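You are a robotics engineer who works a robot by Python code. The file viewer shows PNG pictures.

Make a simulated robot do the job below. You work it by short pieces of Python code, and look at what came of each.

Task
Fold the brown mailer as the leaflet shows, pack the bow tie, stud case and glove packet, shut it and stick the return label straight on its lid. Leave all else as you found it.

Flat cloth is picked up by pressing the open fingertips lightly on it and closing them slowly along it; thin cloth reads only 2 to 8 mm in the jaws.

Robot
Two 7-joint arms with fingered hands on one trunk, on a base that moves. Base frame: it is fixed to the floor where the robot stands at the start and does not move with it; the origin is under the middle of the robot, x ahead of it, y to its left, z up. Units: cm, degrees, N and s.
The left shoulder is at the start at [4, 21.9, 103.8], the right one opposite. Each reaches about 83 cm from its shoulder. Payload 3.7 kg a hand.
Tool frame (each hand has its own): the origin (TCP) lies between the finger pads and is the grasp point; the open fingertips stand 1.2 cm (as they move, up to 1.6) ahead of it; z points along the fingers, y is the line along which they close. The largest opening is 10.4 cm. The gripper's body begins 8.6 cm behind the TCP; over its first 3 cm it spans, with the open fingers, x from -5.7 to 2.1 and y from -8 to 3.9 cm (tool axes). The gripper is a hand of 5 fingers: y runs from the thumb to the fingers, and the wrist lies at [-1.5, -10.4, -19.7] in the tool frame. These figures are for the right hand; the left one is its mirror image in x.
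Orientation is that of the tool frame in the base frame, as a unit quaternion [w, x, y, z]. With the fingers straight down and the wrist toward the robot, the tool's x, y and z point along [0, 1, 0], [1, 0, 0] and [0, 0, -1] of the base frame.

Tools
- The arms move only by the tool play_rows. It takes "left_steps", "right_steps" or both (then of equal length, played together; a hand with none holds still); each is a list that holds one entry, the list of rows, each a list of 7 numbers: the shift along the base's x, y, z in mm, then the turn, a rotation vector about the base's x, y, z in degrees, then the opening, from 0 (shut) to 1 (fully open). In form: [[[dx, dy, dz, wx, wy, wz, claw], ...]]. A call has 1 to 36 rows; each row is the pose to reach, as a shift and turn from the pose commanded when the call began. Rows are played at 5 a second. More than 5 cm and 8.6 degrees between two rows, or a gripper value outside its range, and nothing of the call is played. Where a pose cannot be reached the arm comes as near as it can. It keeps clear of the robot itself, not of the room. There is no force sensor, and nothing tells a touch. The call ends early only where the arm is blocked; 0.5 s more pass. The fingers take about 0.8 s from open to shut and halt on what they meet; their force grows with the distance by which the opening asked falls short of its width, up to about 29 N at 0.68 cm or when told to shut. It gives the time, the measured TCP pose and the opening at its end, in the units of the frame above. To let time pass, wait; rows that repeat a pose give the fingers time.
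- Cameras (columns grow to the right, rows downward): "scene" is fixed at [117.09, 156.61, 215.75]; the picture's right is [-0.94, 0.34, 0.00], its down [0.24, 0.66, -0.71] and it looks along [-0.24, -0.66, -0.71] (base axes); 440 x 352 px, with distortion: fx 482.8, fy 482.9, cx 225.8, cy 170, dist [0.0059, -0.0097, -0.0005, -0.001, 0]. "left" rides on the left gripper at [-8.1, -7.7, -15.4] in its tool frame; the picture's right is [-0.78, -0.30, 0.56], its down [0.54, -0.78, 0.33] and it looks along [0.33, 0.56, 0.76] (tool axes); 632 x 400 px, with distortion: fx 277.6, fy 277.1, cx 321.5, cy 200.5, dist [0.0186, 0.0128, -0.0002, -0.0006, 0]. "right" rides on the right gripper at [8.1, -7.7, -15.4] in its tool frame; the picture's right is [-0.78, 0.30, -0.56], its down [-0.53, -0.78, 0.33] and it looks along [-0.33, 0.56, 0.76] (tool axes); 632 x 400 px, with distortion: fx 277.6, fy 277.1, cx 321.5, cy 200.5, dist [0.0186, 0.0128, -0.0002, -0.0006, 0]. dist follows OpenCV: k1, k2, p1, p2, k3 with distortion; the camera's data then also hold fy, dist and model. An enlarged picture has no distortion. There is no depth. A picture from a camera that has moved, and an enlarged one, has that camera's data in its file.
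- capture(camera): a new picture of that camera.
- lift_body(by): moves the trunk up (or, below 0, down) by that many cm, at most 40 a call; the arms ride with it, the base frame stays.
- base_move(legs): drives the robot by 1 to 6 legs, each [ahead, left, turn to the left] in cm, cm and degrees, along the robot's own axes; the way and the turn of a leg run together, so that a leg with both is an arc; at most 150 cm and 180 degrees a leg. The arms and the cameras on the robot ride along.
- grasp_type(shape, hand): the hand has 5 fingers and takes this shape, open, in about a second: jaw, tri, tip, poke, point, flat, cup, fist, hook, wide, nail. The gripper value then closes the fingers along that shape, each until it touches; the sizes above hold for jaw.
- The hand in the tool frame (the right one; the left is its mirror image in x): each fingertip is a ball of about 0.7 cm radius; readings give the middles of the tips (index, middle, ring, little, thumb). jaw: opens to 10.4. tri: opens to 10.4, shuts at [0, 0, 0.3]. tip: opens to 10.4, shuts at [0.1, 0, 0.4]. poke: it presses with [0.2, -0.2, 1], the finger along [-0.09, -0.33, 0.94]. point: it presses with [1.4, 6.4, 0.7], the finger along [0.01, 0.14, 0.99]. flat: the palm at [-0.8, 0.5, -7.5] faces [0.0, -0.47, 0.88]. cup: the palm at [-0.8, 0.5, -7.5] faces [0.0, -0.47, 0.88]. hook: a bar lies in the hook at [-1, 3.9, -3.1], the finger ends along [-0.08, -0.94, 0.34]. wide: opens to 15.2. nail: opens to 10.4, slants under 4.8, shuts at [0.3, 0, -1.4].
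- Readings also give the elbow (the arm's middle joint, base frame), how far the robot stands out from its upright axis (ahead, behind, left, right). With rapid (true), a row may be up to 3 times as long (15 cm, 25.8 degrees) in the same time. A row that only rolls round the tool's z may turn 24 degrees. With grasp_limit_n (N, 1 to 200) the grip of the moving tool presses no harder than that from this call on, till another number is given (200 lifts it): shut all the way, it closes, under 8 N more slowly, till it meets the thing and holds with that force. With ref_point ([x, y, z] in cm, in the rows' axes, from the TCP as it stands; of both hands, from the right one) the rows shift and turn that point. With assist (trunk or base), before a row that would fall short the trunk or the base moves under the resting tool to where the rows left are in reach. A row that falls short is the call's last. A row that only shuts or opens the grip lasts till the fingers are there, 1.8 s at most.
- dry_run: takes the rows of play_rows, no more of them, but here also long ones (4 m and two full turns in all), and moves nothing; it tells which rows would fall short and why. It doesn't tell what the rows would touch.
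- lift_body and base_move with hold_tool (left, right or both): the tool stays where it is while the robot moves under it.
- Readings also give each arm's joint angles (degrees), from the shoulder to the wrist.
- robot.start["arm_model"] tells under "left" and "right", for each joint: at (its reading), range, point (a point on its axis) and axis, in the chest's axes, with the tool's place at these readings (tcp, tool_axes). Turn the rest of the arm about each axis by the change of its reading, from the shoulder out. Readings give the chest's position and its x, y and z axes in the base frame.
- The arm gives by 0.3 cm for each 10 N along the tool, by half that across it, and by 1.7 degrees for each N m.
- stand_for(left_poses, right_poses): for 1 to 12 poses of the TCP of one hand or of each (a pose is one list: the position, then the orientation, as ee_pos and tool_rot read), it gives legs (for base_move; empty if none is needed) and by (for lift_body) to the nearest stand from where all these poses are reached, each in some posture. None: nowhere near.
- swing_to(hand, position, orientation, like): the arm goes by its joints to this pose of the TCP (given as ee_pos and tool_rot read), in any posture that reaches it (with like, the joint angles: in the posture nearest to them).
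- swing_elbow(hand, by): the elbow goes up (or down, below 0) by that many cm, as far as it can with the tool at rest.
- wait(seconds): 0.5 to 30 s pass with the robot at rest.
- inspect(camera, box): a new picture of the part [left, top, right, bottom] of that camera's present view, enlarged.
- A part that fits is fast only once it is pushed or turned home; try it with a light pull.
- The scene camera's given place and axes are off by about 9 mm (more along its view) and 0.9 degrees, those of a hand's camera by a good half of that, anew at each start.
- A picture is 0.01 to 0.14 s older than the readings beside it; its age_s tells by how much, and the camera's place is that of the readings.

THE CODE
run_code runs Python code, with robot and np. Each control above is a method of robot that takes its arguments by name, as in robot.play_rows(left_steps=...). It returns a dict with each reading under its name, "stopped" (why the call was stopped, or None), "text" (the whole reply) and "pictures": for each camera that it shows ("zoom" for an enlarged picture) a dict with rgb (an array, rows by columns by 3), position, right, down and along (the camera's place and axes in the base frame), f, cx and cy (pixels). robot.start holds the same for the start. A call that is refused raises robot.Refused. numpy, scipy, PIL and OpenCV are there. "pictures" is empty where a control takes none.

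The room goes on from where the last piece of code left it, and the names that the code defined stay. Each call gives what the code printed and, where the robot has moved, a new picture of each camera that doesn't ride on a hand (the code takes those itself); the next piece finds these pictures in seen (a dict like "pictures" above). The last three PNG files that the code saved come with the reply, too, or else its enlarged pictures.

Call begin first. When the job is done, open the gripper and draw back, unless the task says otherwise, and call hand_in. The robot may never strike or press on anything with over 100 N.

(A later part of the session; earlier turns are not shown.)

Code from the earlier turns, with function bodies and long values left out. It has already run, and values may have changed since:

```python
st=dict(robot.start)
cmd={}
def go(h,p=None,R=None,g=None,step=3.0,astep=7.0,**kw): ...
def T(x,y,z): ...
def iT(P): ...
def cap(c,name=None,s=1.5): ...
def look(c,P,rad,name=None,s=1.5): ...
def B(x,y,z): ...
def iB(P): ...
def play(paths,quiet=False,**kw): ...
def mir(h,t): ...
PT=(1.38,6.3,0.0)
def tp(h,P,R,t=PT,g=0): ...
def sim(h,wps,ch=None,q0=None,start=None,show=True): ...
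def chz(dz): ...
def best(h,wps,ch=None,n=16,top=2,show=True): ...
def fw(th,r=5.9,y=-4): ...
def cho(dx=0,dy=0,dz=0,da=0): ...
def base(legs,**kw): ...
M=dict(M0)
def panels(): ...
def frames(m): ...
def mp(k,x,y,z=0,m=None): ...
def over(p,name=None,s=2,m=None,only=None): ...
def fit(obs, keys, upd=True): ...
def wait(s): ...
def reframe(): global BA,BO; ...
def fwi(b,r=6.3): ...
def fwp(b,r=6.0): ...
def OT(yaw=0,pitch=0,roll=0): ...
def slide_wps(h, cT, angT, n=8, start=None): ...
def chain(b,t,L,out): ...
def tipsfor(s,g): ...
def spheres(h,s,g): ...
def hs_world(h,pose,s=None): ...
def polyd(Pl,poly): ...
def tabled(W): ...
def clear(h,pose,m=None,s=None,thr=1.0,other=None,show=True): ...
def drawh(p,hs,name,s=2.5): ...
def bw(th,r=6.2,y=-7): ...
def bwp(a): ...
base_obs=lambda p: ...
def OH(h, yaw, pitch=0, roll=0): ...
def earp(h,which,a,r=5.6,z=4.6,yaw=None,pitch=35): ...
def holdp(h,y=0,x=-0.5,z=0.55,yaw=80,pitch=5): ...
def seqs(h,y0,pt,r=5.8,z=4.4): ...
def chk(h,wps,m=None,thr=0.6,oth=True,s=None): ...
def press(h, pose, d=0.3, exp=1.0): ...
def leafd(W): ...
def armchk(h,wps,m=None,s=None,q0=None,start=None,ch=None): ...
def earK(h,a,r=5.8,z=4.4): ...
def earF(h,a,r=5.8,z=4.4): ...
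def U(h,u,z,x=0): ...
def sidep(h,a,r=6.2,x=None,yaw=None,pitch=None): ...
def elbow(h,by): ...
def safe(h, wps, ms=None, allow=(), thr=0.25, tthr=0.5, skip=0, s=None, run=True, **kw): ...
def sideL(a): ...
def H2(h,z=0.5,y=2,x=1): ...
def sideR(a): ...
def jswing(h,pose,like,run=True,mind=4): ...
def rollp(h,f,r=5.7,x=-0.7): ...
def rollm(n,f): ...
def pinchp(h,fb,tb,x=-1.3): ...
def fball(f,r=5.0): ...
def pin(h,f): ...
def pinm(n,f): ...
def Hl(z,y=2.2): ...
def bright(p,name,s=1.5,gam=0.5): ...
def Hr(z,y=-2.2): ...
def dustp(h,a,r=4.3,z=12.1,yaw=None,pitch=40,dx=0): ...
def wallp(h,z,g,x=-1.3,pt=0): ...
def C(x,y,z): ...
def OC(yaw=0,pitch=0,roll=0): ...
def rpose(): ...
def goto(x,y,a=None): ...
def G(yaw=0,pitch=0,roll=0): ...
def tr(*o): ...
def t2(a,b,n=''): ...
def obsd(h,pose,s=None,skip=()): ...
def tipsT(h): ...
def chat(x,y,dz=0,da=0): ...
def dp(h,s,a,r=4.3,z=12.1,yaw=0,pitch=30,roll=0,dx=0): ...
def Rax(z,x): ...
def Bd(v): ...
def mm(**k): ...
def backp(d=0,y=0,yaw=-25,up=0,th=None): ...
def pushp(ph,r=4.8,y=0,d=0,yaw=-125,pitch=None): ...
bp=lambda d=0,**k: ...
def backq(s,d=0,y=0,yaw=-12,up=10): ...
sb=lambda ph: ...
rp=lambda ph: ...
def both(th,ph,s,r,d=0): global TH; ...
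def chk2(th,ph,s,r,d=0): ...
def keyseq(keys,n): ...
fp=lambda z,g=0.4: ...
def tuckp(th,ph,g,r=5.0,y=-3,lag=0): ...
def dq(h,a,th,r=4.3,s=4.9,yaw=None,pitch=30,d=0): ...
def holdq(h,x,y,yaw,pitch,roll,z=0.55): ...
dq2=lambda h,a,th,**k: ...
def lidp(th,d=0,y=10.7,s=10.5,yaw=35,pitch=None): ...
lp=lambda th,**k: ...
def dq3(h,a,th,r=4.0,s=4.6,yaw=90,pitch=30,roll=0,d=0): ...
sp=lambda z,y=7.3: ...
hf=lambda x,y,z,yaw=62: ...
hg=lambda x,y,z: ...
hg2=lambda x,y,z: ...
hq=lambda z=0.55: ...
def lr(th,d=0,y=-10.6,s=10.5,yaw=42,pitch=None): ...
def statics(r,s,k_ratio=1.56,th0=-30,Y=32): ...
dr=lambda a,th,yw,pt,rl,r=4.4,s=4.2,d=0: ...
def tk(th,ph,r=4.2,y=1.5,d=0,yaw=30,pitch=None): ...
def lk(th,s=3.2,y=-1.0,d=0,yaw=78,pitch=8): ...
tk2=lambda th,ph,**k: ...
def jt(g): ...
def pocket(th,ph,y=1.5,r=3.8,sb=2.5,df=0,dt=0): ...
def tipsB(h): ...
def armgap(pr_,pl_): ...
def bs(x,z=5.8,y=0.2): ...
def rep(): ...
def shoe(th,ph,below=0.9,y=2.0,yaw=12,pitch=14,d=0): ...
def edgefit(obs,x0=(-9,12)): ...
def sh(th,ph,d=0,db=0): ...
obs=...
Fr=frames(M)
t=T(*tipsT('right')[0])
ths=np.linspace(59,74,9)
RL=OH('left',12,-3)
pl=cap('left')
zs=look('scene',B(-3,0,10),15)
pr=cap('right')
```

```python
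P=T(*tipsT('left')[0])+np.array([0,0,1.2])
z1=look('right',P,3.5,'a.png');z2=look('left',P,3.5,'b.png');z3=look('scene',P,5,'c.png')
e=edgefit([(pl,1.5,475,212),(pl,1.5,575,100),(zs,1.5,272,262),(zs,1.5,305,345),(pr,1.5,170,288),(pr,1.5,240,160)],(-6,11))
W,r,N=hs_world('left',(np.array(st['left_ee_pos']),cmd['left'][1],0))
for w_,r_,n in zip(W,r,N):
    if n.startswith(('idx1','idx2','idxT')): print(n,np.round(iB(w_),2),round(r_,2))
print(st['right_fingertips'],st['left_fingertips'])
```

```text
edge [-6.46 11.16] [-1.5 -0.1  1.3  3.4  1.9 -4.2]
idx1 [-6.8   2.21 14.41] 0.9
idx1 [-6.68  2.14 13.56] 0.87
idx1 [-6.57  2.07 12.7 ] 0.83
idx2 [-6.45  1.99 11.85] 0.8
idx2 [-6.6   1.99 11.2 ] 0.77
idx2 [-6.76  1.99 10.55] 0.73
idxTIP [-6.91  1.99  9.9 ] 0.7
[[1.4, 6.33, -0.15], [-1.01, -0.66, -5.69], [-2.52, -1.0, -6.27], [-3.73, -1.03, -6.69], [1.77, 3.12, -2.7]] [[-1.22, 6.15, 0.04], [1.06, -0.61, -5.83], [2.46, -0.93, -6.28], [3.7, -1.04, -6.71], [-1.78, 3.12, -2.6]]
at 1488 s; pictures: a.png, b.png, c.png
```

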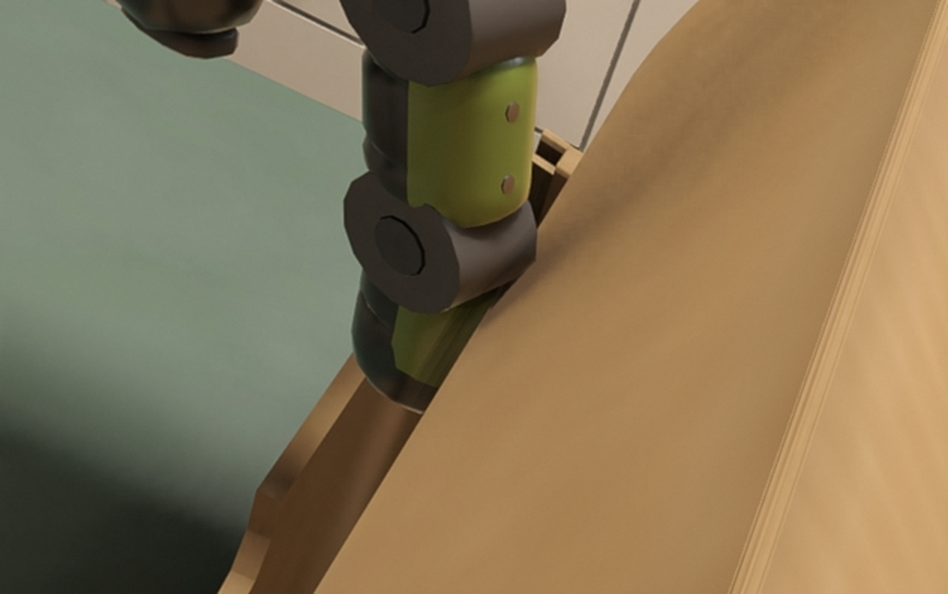

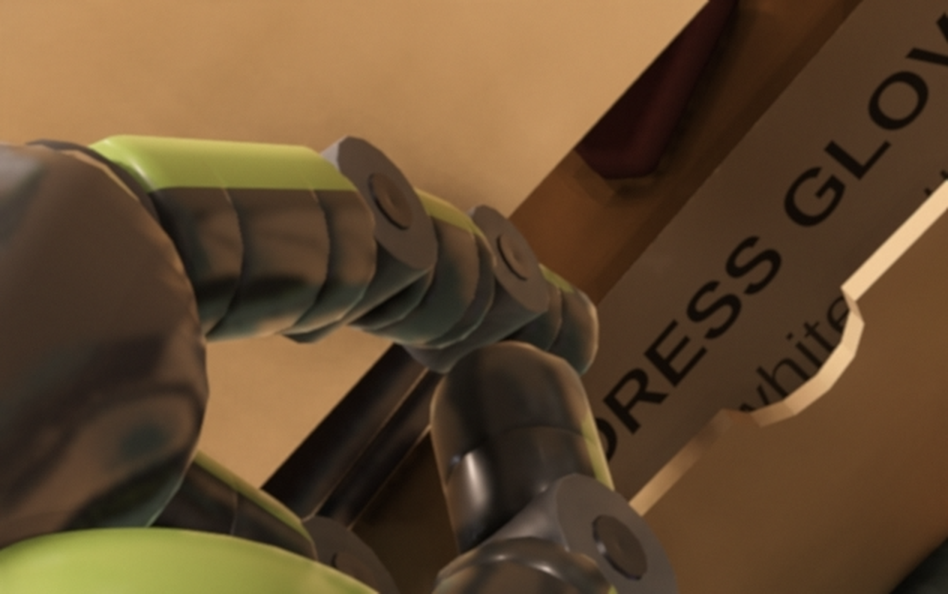

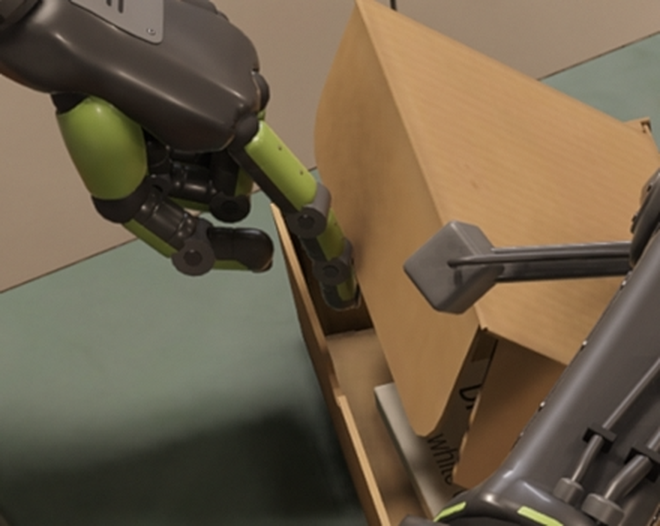

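```python
KN=np.array([1.28,6.61,-1.94])
def kn(x,z,pitch,y=2.0): return tp('left',B(x,y,z),OH('left',12,pitch),t=KN)
k0=iB(cmd['left'][0]+cmd['left'][1]@mir('left',KN));print(k0)
w=[kn(k0[0],k0[2]-0.3*u,-3-20*u,2-0.8*u) for u in np.linspace(0.1,1,10)]
print(sim('left',[w[-1]]));clear('left',w[-1],mm(lid=52,tuck=103),None,1.0,other=(tuple(cmd['right']),))
play({'left':w})
print(tipsB('left')[0],tipsB('right')[0],np.round(np.array(st['right_ee_pos'])-cmd['right'][0],2))
pl=cap('left');zs=look('scene',B(-3,0,10),15);pr=cap('right')
M.update(lid=56,tuck=104);z1=look('right',B(-6.5,2,10.5),4,'a.png');over(zs,'b.png',1.5);over(pr,'c.png',1.5)
```

```text
[-6.33  2.01 11.92]
[ 87.  34. -85.  96.  80. -82.  35.] e 0.0 m 33 elb [ 46. -39. 113.] wr [ 30. -15. 115.]
(np.float64(2.1353923692846533e-14), np.float64(32.96752063553606), array([ 87.33,  33.66, -85.  ,  95.55,  80.14, -82.03,  34.72]))
    [(-0.7, 'tuck', 'idx2'), (0.4, 'tuck', 'idxTIP')]
left [101.37, 0.24, 92.53] err [0.17 0.23 0.11] rot [ 0.  -0.5 -0.2] gap 9.62 j [85.0, 32.8, -81.5, 95.7, 78.6, -84.8, 34.8] elb [124.2, -21.67, 111.67]
[-7.68  1.25 10.05] [ 5.05 -1.17  9.97] [0.01 0.05 0.36]
at 1491 s; pictures: scene, a.png, b.png, c.png
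```

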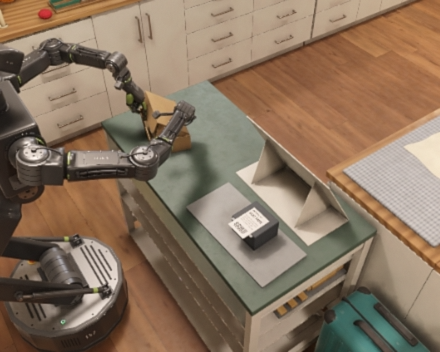

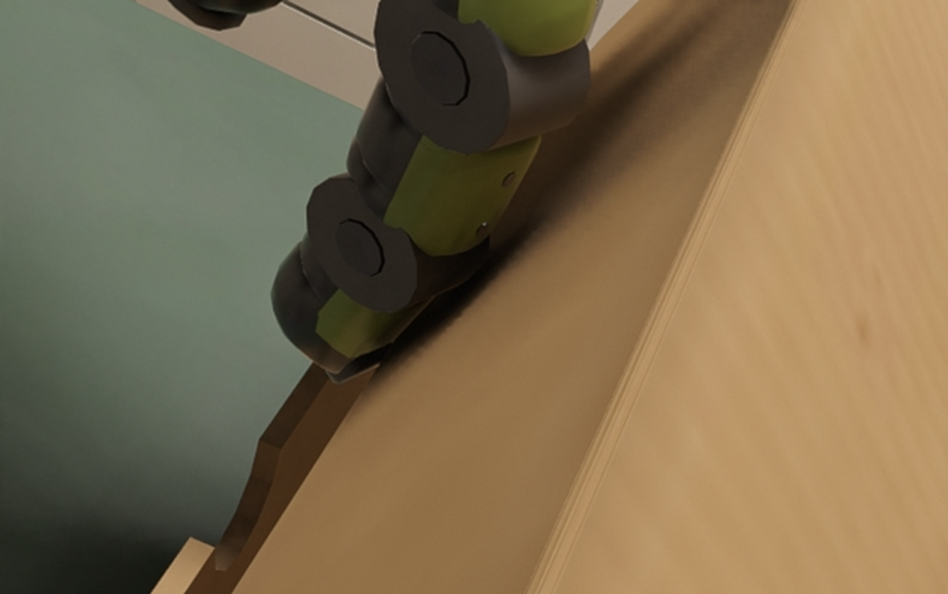

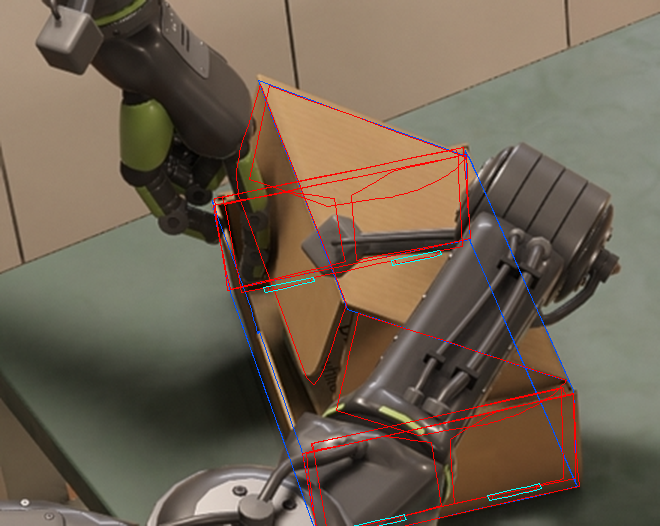

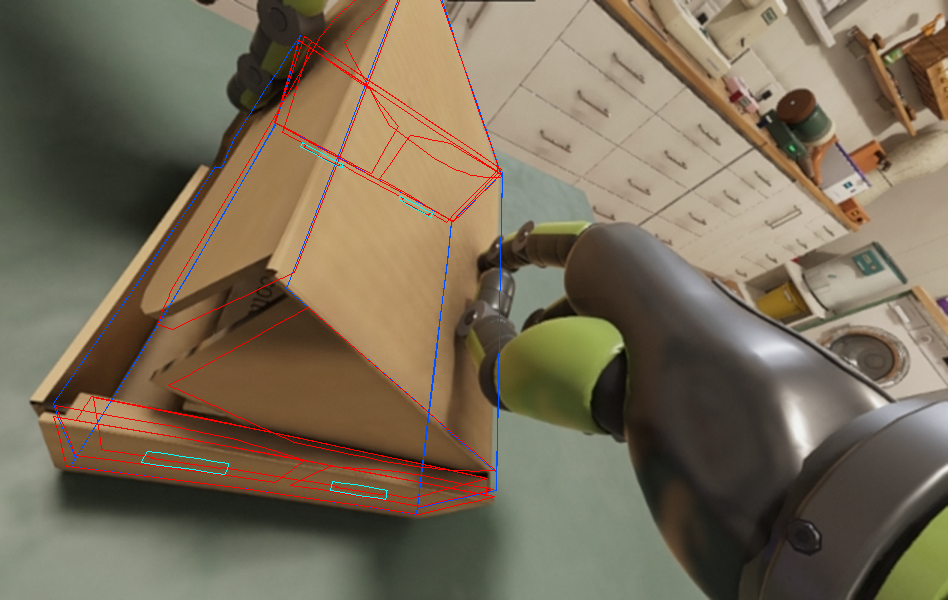

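```python
us=np.linspace(0.15,1,7)
play({'left':[kn(k0[0]-0.3*u,k0[2]-0.3-1.3*u,-23+4*u,1.2) for u in us],'right':[lk(66+9*u,s=3.8) for u in us]})
print(tipsB('left')[0],tipsB('right')[0],np.round(np.array(st['right_ee_pos'])-cmd['right'][0],2))
pl=cap('left');zs=look('scene',B(-3,0,10),15);pr=cap('right')
M.update(lid=62,tuck=104);over(pl,'a.png',1.5);over(zs,'b.png',1.5);over(pr,'c.png',1.5)
```

```text
left [101.8, 0.13, 90.6] err [ 0.27  0.13 -0.04] rot [ 0.1 -0.3 -0.1] gap 9.62 j [82.2, 36.0, -81.9, 100.9, 73.7, -80.1, 37.3] elb [125.33, -22.9, 110.76]
right [83.79, 11.31, 88.7] err [-0.32 -0.07  0.4 ] rot [-0.8 -0.  -0.5] gap 9.61 j [77.7, 26.0, -81.1, 65.1, 101.6, -47.5, -33.0] elb [104.64, 47.02, 108.02]
[-7.95  1.11  8.56] [ 4.8  -0.94  9.72] [-0.32 -0.07  0.4 ]
at 1492 s; pictures: scene, a.png, b.png, c.png
```

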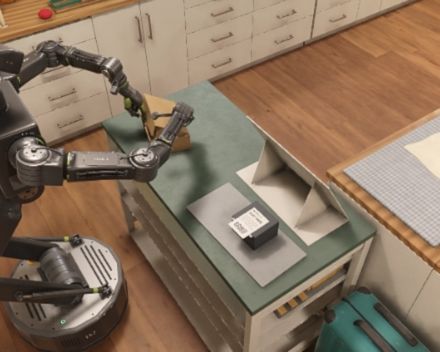

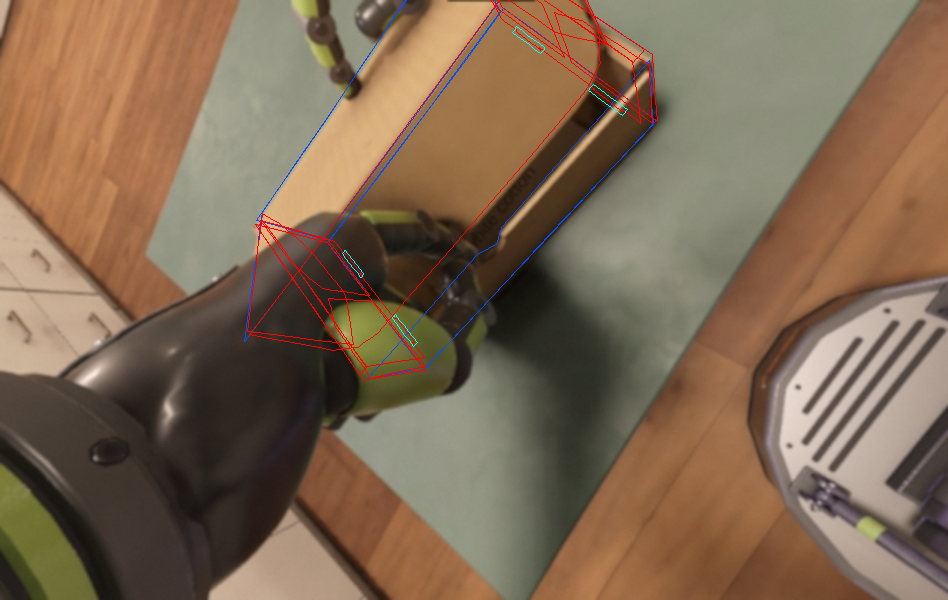

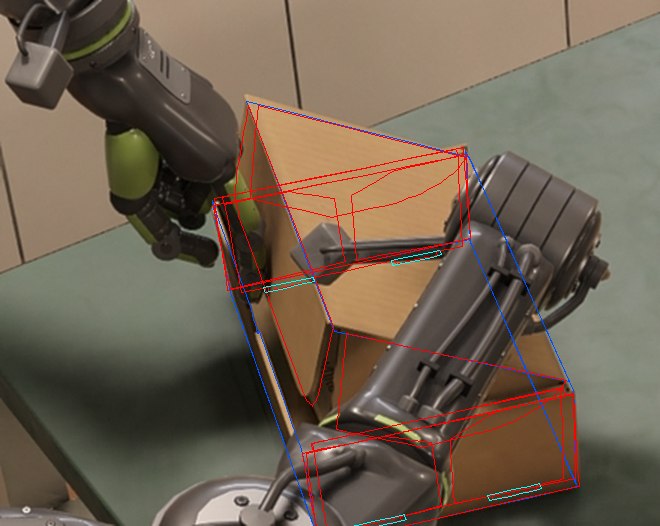

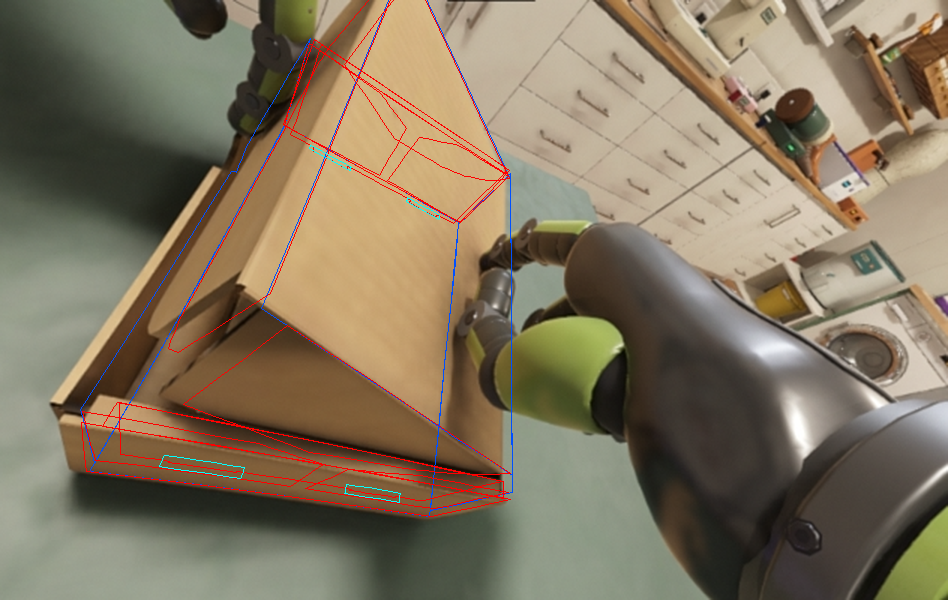

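```python
kx,kz=k0[0]-0.3,k0[2]-1.6
ys=[1.6,2.0,2.4,2.0,1.5,1.0,0.5,0.2,0.2,0.2]
play({'left':[kn(kx-0.02*i,kz-0.03*i,-19,y) for i,y in enumerate(ys)],'right':[lk(min(76+1.2*i,82),s=4.0) for i in range(len(ys))]})
print(tipsB('left')[0],tipsB('right')[0],np.round(np.array(st['right_ee_pos'])-cmd['right'][0],2))
pl=cap('left');zs=look('scene',B(-3,0,10),15);pr=cap('right')
M.update(lid=69,tuck=104);over(pl,'a.png',1.5);over(zs,'b.png',1.5);over(pr,'c.png',1.5)
```

```text
left [101.78, 1.17, 90.31] err [ 0.06  0.17 -0.06] rot [-0.  -0.2 -0.1] gap 9.62 j [83.2, 34.8, -83.4, 101.1, 73.9, -79.7, 39.2] elb [124.72, -22.45, 110.9]
right [84.43, 11.34, 88.58] err [-0.08 -0.04  0.68] rot [-1.2  0.  -0.4] gap 0.0 j [77.3, 26.8, -81.0, 66.9, 101.2, -46.9, -32.2] elb [104.94, 47.63, 107.61]
[-7.91 -0.06  8.32] [ 4.02 -0.91  9.64] [-0.08 -0.04  0.68]
at 1495 s; pictures: scene, a.png, b.png, c.png
```

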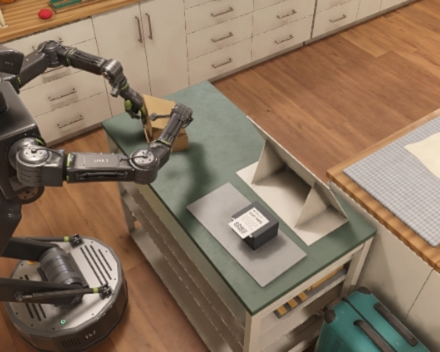

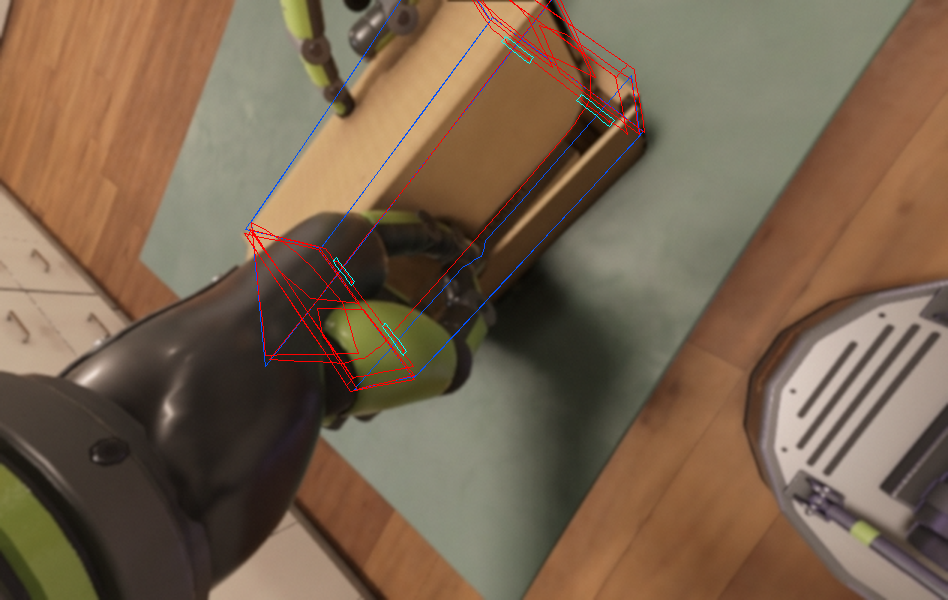

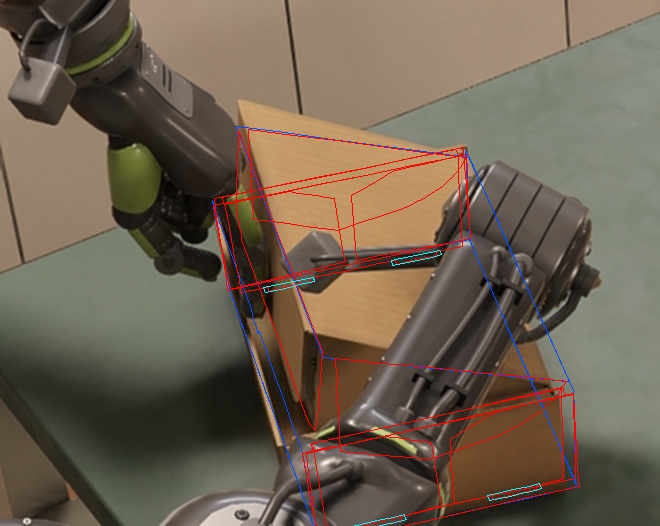

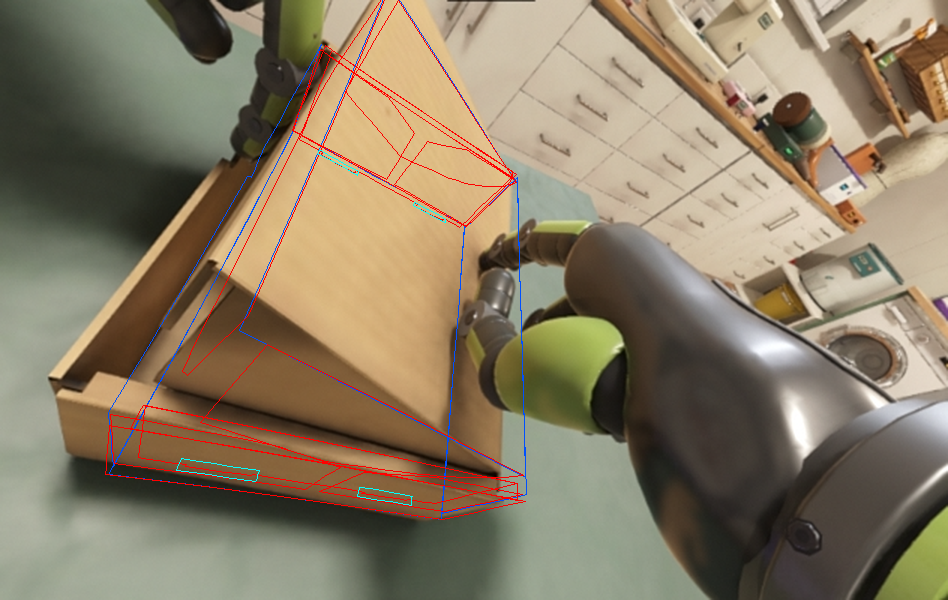

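```python
z1=look('left',B(-6,-8,9),7,'a.png');z2=look('right',B(-7,-5,9),7,'b.png');z3=look('scene',B(-5,-4,9),9,'c.png')
obs=[(pr,1.5,434,520,'base',7.65,-11.95),(pr,1.5,500,503,'sR',7.65,-18.95),(pr,1.5,213,262,'lid',29.35,-10.8),(pr,1.5,67,450,'base',-7.65,-11.95),(pr,1.5,50,378,'F',-14.7,-11.55),
(pl,1.5,645,145,'base',-7.65,-11.95),(pl,1.5,638,104,'F',-14.7,-11.55),
(zs,1.5,239,100,'lid',29.35,10.8),(zs,1.5,305,334,'tuck',29.3,-10.35),(zs,1.5,562,492,'base',7.65,-11.95),(zs,1.5,466,146,'sL',7.65,18.95),(zs,1.5,281,446,'F',-14.7,-11.55)]
M.update(x=-0.4,y=-0.1,yaw=-3,lid=62)
fit(obs,['x','y','yaw','lid'])
fit([(pr,1.5,163,330,'tuck',35.3,-9.8),(pl,1.5,580,108,'tuck',35.3,-9.8),(zs,1.5,298,400,'tuck',35.3,-9.8)],['tuck'])
print('tip',np.round(iB(mp('tuck',35.8,0,0)),2),'crease',np.round(iB(mp('tuck',29.3,0,0)),2),'walltop',np.round(iB(mp('F',-14.7,1,0)),2))
```

```text
{'x': -0.74, 'y': 0.27, 'yaw': -3.33, 'lid': 64.18} res [-14.   2.   1.  -3.   5.   9.  -0.   1.   9.  -3.   9.   9.   4.   1.  -0.   4.  -2.  -1.  -6.   2.  -3.   3.  -7.   1.]
{'tuck': 108.51} res [ 3.  2.  8. -1. -3. 11.]
tip [-7.05  0.64  7.59] crease [-6.04  0.58 14.01] walltop [-8.49  1.72  7.35]
at 1495 s; pictures: a.png, b.png, c.png
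```

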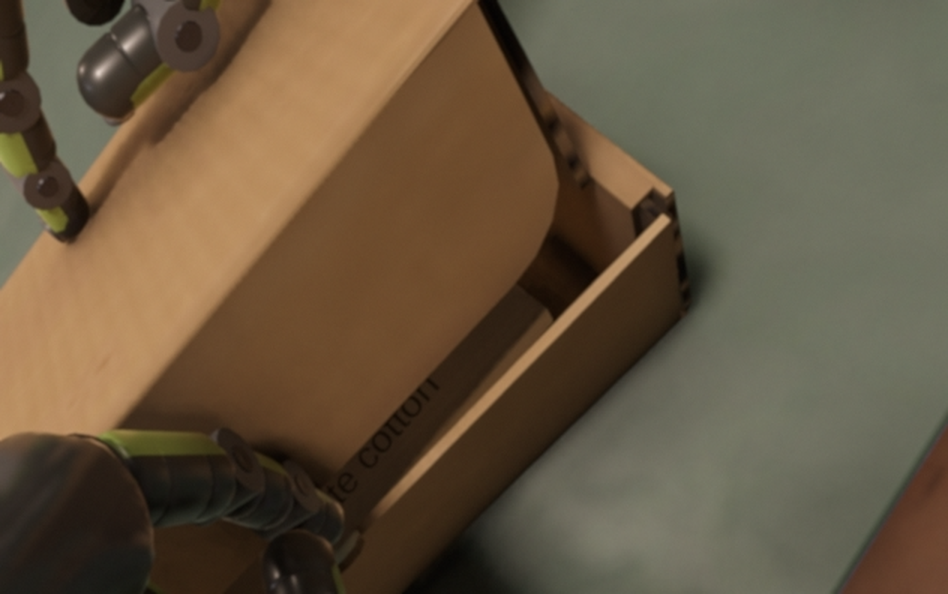

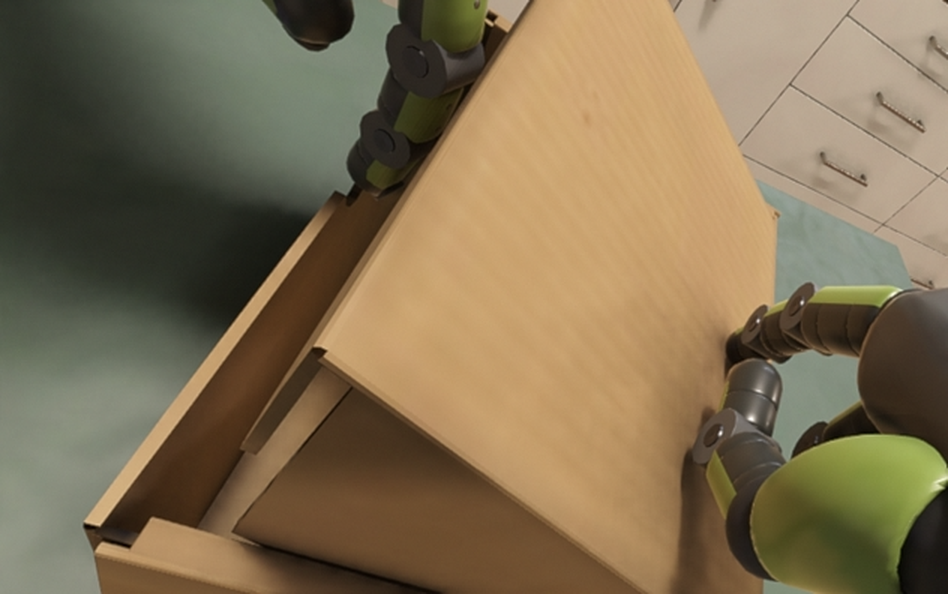

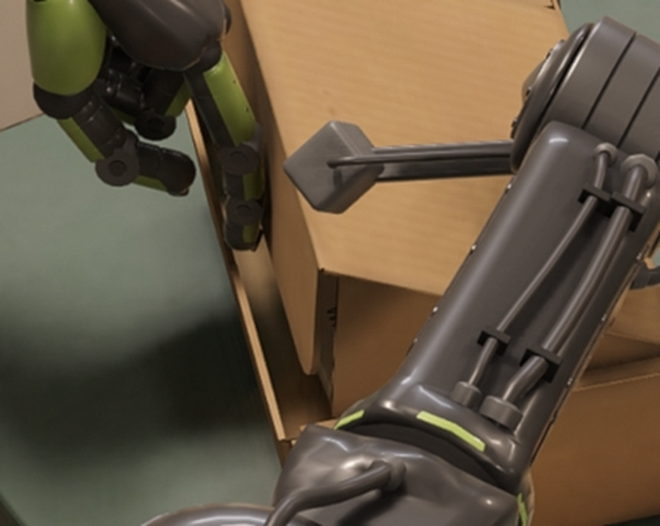

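```python
b0=iB(cmd['left'][0]+cmd['left'][1]@mir('left',PT));print(b0)
def bl(x,y,z,pitch): return tp('left',B(x,y,z),OH('left',12,pitch))
w=[kn(kx-0.18,kz-0.27,p,0.2+0.3*u) for p,u in zip(np.linspace(-15,-1,4),np.linspace(0.25,1,4))]
b1=iB(w[-1][0]+w[-1][1]@mir('left',PT));print(b1)
w+=[bl(b1[0]+0.1*u,b1[1]+0.15*u,b1[2]+(7.15-b1[2])*u,-1+10*u) for u in np.linspace(0.2,1,5)]
rr=[lk(82,s=4.0)]*4+[lk(82+5*u,s=4.1) for u in np.linspace(0.2,1,5)]
clear('left',w[-1],mm(lid=69),None,1.0,other=(rr[-1],))
play({'left':w,'right':rr})
print(tipsB('left')[0],tipsB('right')[0],np.round(np.array(st['right_ee_pos'])-cmd['right'][0],2))
pl=cap('left');zs=look('scene',B(-3,0,10),15);pr=cap('right')
M.update(lid=69,tuck=108);z1=look('left',B(-6,-6,8),7,'a.png');over(zs,'b.png',1.5);over(pr,'c.png',1.5)
```

```text
[-7.73  0.29  8.32]
[-7.16  0.47  8.12]
    [(-0.7, 'tuck', 'idx2'), (-0.7, 'tuck', 'idxTIP'), (0.7, 'F', 'idxTIP'), (0.9, 'F', 'idx2'), (0.9, 'lid', 'idx1')]
left [101.48, 0.95, 86.24] err [0.17 0.33 0.08] rot [-0.1  0.1 -0.4] gap 0.01 j [67.9, 48.4, -83.6, 120.1, 36.0, -57.3, 54.9] elb [132.65, -26.7, 105.63]
right [85.34, 11.3, 88.15] err [-0.2  -0.02  0.57] rot [-0.8 -0.  -0.7] gap 0.0 j [77.1, 27.9, -81.9, 70.1, 99.2, -45.8, -29.0] elb [104.54, 47.85, 107.61]
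[-7.2   0.36  7.24] [ 3.13 -1.01  9.09] [-0.2  -0.02  0.57]
at 1497 s; pictures: scene, a.png, b.png, c.png
```

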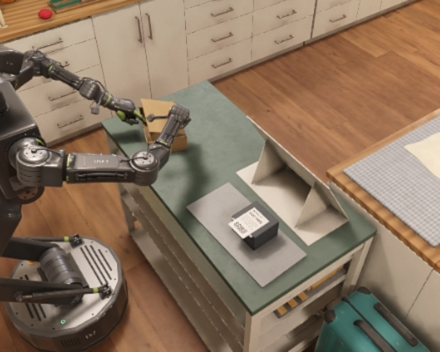

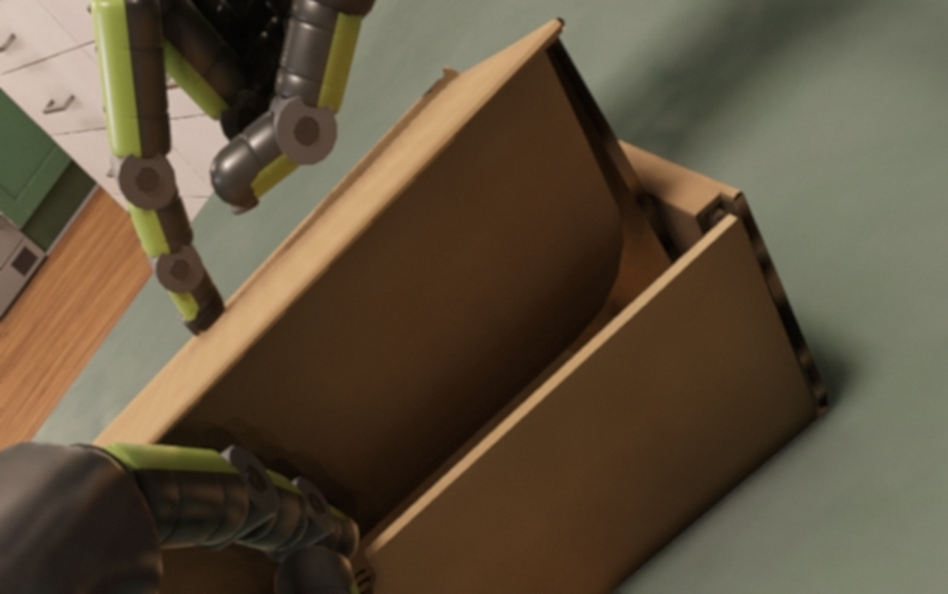

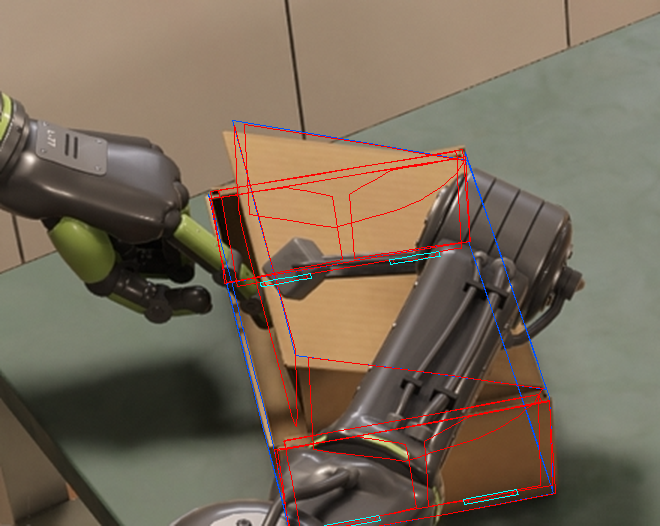

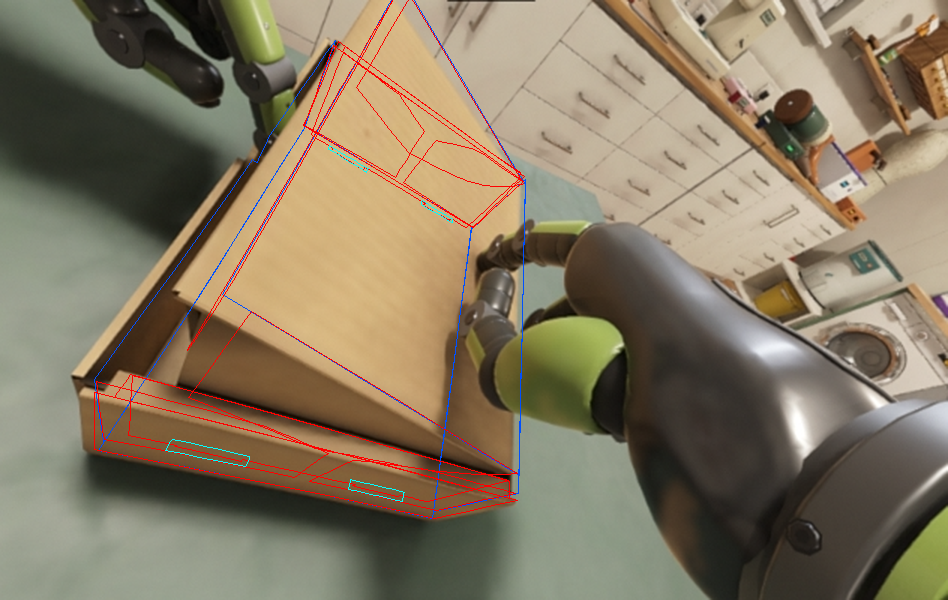

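```python
b2=iB(cmd['left'][0]+cmd['left'][1]@mir('left',PT));print(b2)
w=[bl(b2[0]-dx,b2[1]+dy,b2[2]+dz,9) for dx,dy,dz in [(0.3,0.1,0.05),(0.6,0.2,0.12),(0.9,0.3,0.25),(1.2,0.3,0.45),(1.5,0.3,0.8),(2.0,0.3,1.3),(2.8,0.3,2.2),(3.5,0.3,3.5)]]
play({'left':w})
print(tipsB('left')[0],tipsB('right')[0],np.round(np.array(st['right_ee_pos'])-cmd['right'][0],2))
pl=cap('left');zs=look('scene',B(-3,0,10),15);pr=cap('right')
M.update(lid=72,tuck=98);over(pl,'a.png',1.5);over(zs,'b.png',1.5);over(pr,'c.png',1.5)
```

```text
[-7.06  0.62  7.15]
left [104.84, 0.3, 89.79] err [0.03 0.01 0.13] rot [-0.1  0.2 -0. ] gap 0.01 j [72.0, 53.8, -82.6, 129.1, 40.0, -61.5, 56.6] elb [134.34, -28.15, 107.78]
[-10.55   1.03  10.81] [ 2.8  -0.93  8.77] [ 0.02 -0.18  0.45]
at 1499 s; pictures: scene, a.png, b.png, c.png
```

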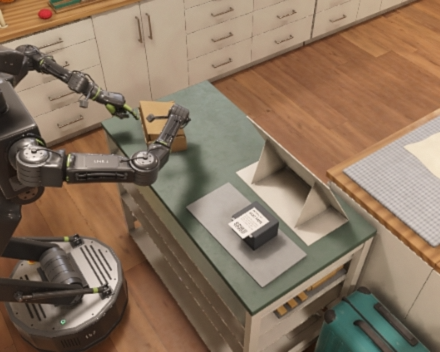

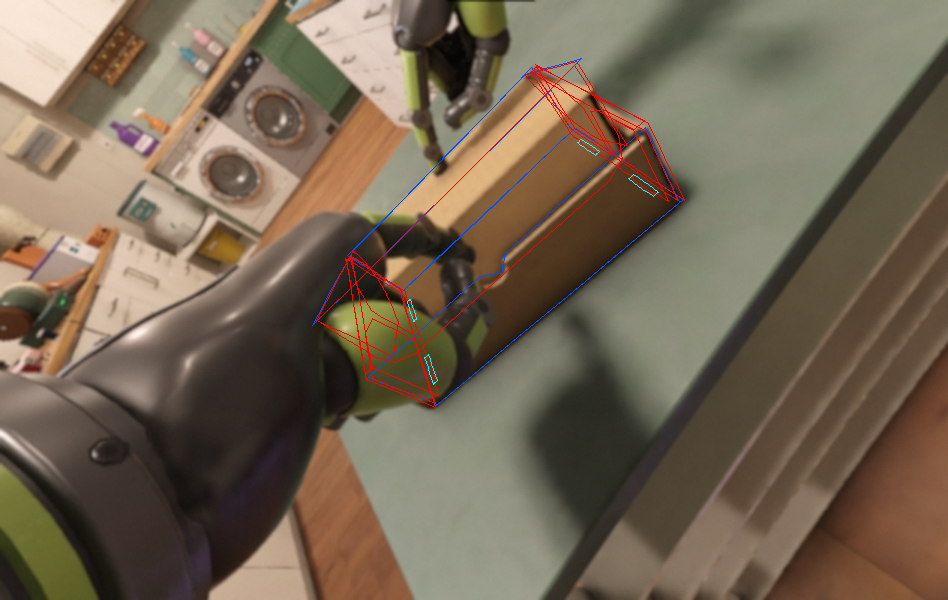

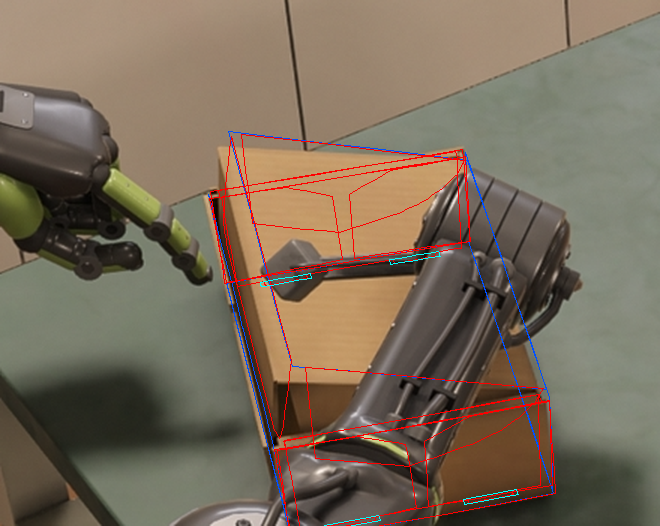

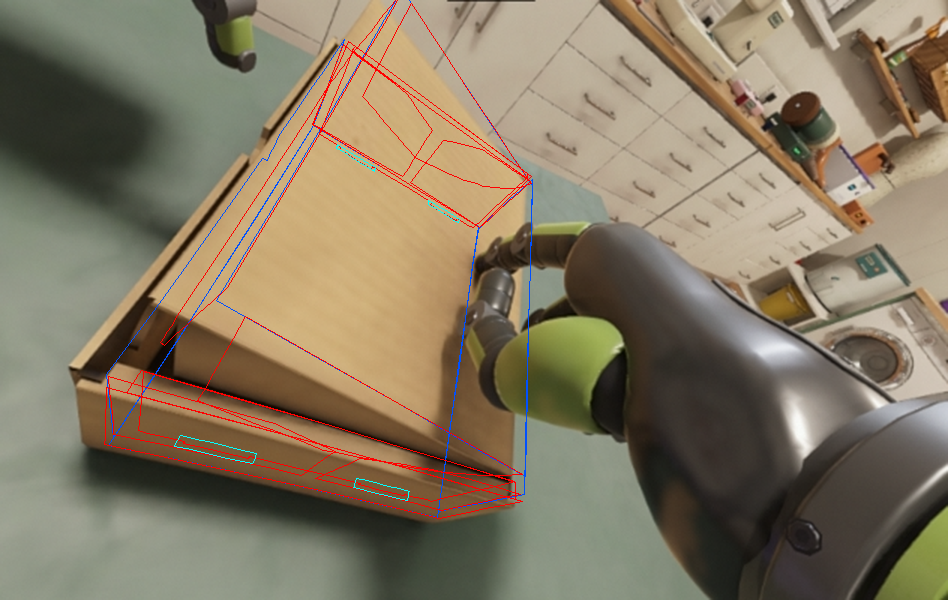

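```python
M.update(x=-0.95,lid=77,tuck=95);reframe()
def lp(th,s=12.3,y=1.0,d=0,pitch=2): return tp('left',mp('lid',14.6+s,y,-0.88-d,mm(lid=th)),OH('left',12,pitch))
safe('left',[bl(-10,1,14.5,6),lp(77,d=2.5),lp(77,d=0.8)],step=2)
play({'left':[lp(t) for t in np.linspace(77,89,7)],'right':[lk(87,s=4.1)]*0+[cmd['right']]*7})
print(tipsB('left')[0],tipsB('right')[0],np.round(np.array(st['right_ee_pos'])-cmd['right'][0],2))
pl=cap('left');zs=look('scene',B(-3,0,7),15);pr=cap('right')
M.update(lid=88,tuck=92);over(pl,'a.png',1.5);over(zs,'b.png',1.5);over(pr,'c.png',1.5)
```

```text
B at T [18.52 -5.97 80.  ] ang -197.68911997305142
left [98.99, -0.42, 91.83] err [0.22 0.16 0.08] rot [-0.1 -0.2  0. ] gap 0.01 j [79.3, 45.3, -81.7, 111.1, 59.5, -61.7, 39.7] elb [129.68, -25.8, 110.09]
left [99.63, -0.57, 88.56] err [0.1  0.06 0.1 ] rot [ 0.1  0.  -0.3] gap 0.01 j [75.1, 46.1, -82.9, 111.7, 54.5, -58.7, 41.0] elb [130.4, -26.24, 108.37]
right [85.4, 11.32, 87.7] err [-0.14  0.    0.12] rot [ 0.  -0.3  0.2] gap 0.0 j [76.9, 27.5, -82.3, 69.8, 99.1, -46.4, -29.6] elb [104.7, 47.78, 107.9]
[-4.63  0.9   8.78] [ 4.03 -1.11  8.5 ] [-0.14  0.    0.12]
at 1503 s; pictures: scene, a.png, b.png, c.png
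```

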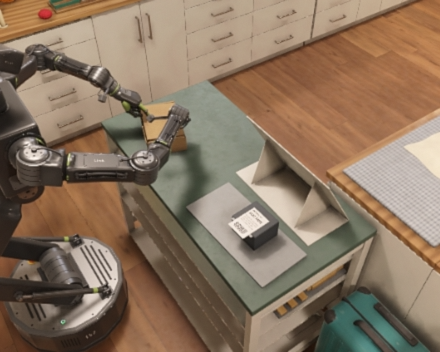

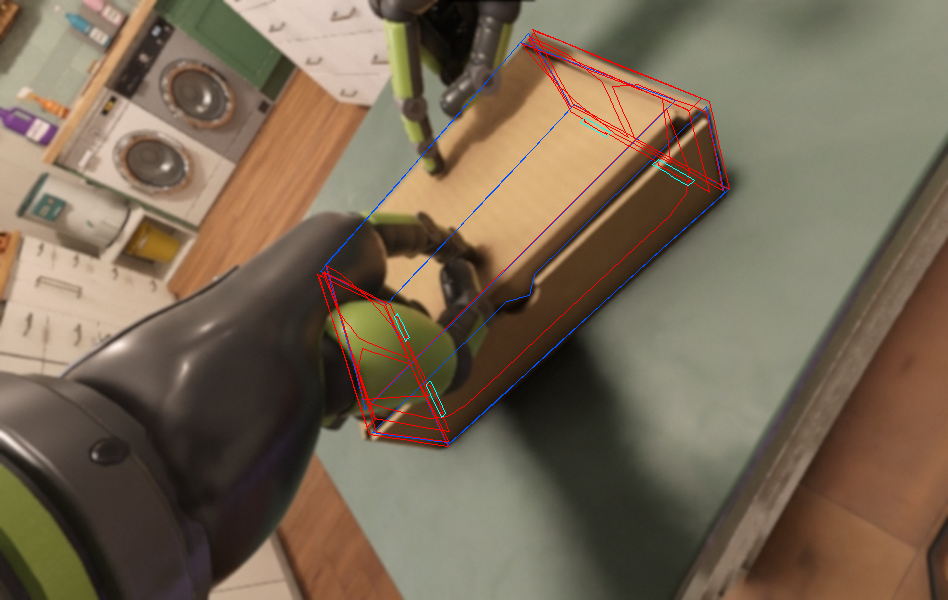

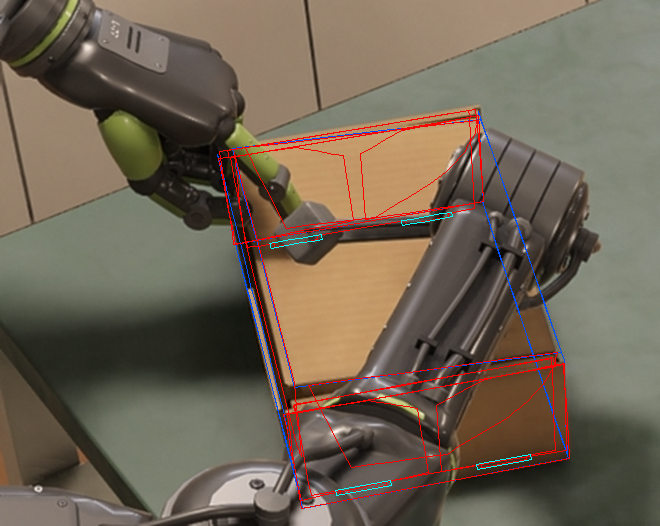

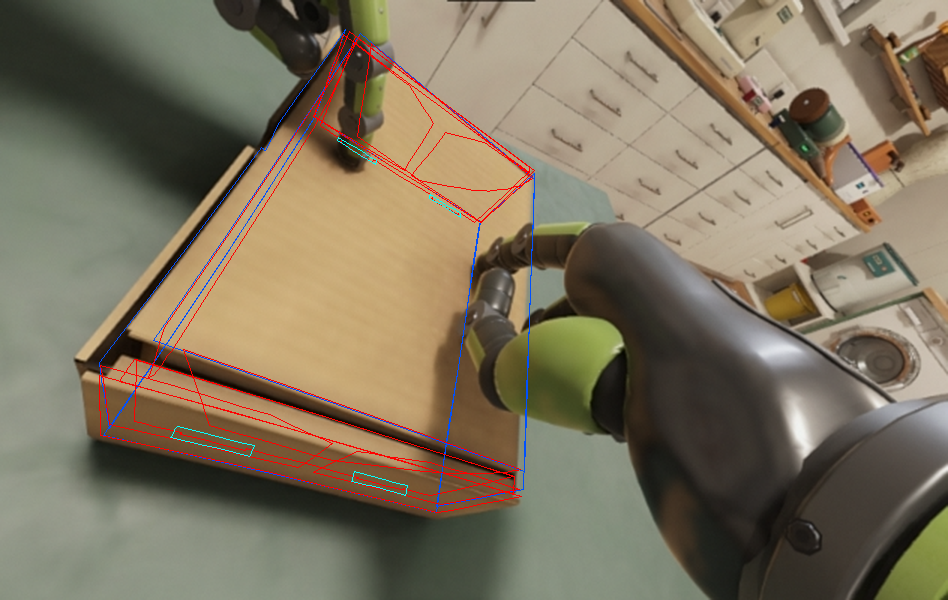

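```python
p=cmd['right'];go('right',p[0]+np.array([0,0,2.5]),step=1,quiet=True)
play({'left':[lp(t) for t in np.linspace(89.5,93,5)]})
print(tipsB('left')[0],np.round(np.array(st['left_ee_pos'])-cmd['left'][0],2))
pr=cap('right','a.png');z1=look('left',B(-6,-6,7),8,'b.png');z2=look('right',B(-6,-10,7),5,'c.png')
```

```text
left [99.69, -0.51, 87.46] err [ 0.09  0.13 -0.14] rot [ 0.1  0.  -0.2] gap 0.0 j [73.9, 45.8, -83.3, 111.5, 53.1, -58.2, 41.6] elb [130.21, -25.7, 107.87]
[-4.78  0.83  7.55] [ 0.09  0.13 -0.14]
at 1505 s; pictures: scene, a.png, b.png, c.png
```

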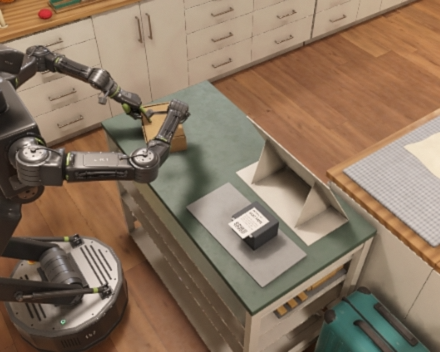

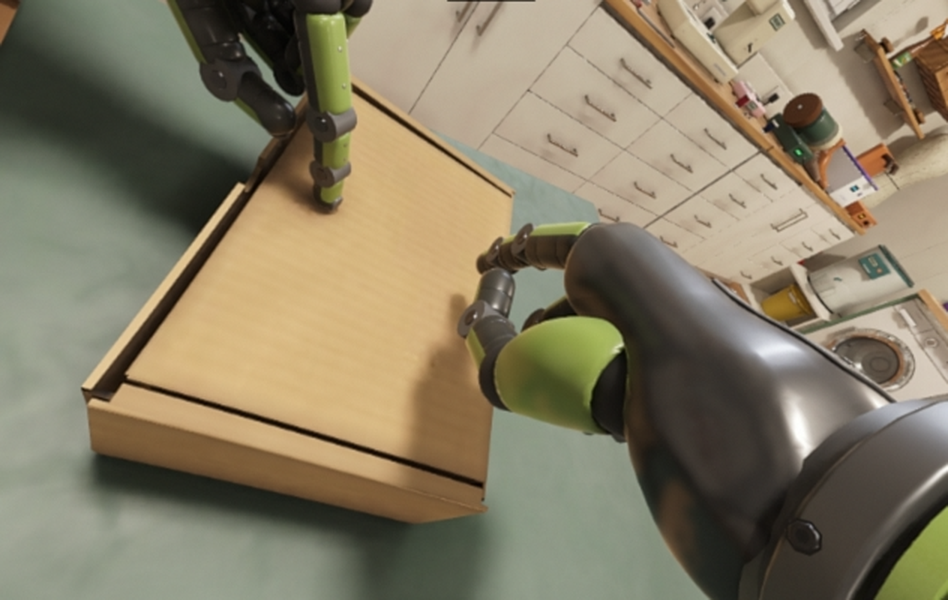

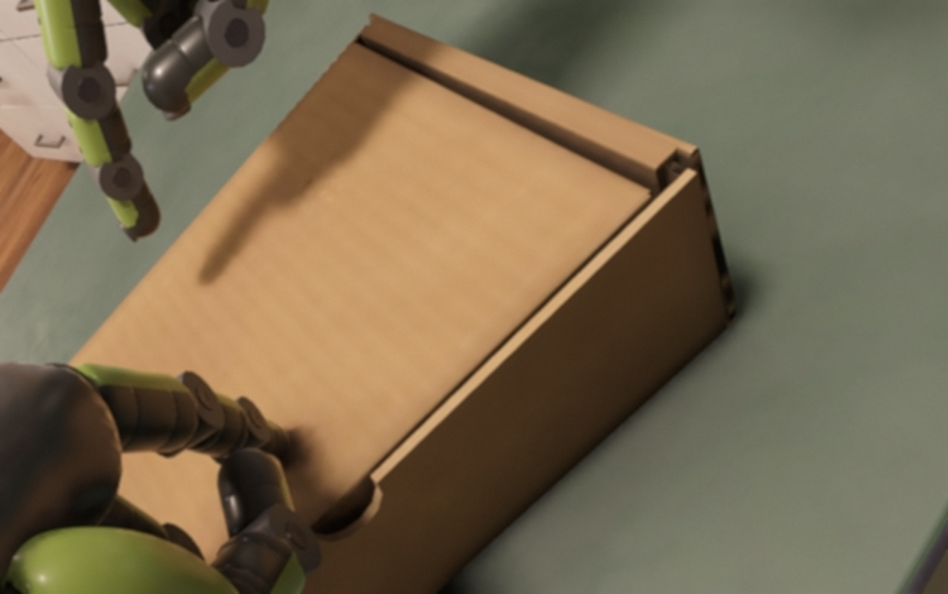

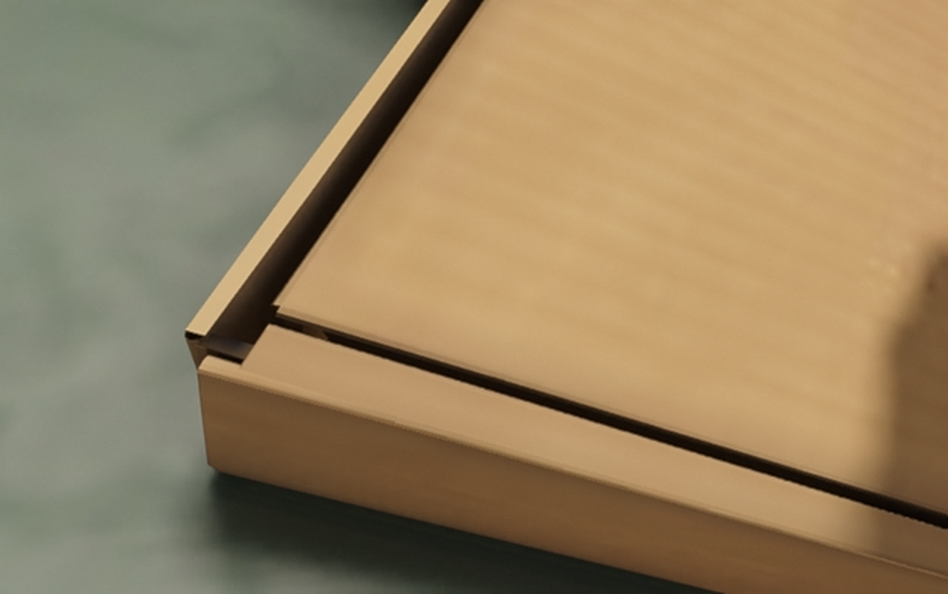

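```python
wait(30);wait(30)
za=look('right',B(-6,-10,7),5,'a.png')
play({'left':[lp(92.5,d=d) for d in (0.2,0.5,0.9,1.4,2.0,2.8,3.5)]})
wait(3)
zb=look('right',B(-6,-10,7),5,'b.png');z1=look('left',B(-5,-3,7),11,'c.png')
```

```text
left [99.59, -0.55, 91.17] err [-0.06  0.09 -0.04] rot [ 0.  -0.2 -0.1] gap 9.6 j [79.0, 46.2, -82.4, 112.7, 58.5, -61.3, 40.8] elb [129.93, -26.07, 109.68]
at 1570 s; pictures: scene, a.png, b.png, c.png
```

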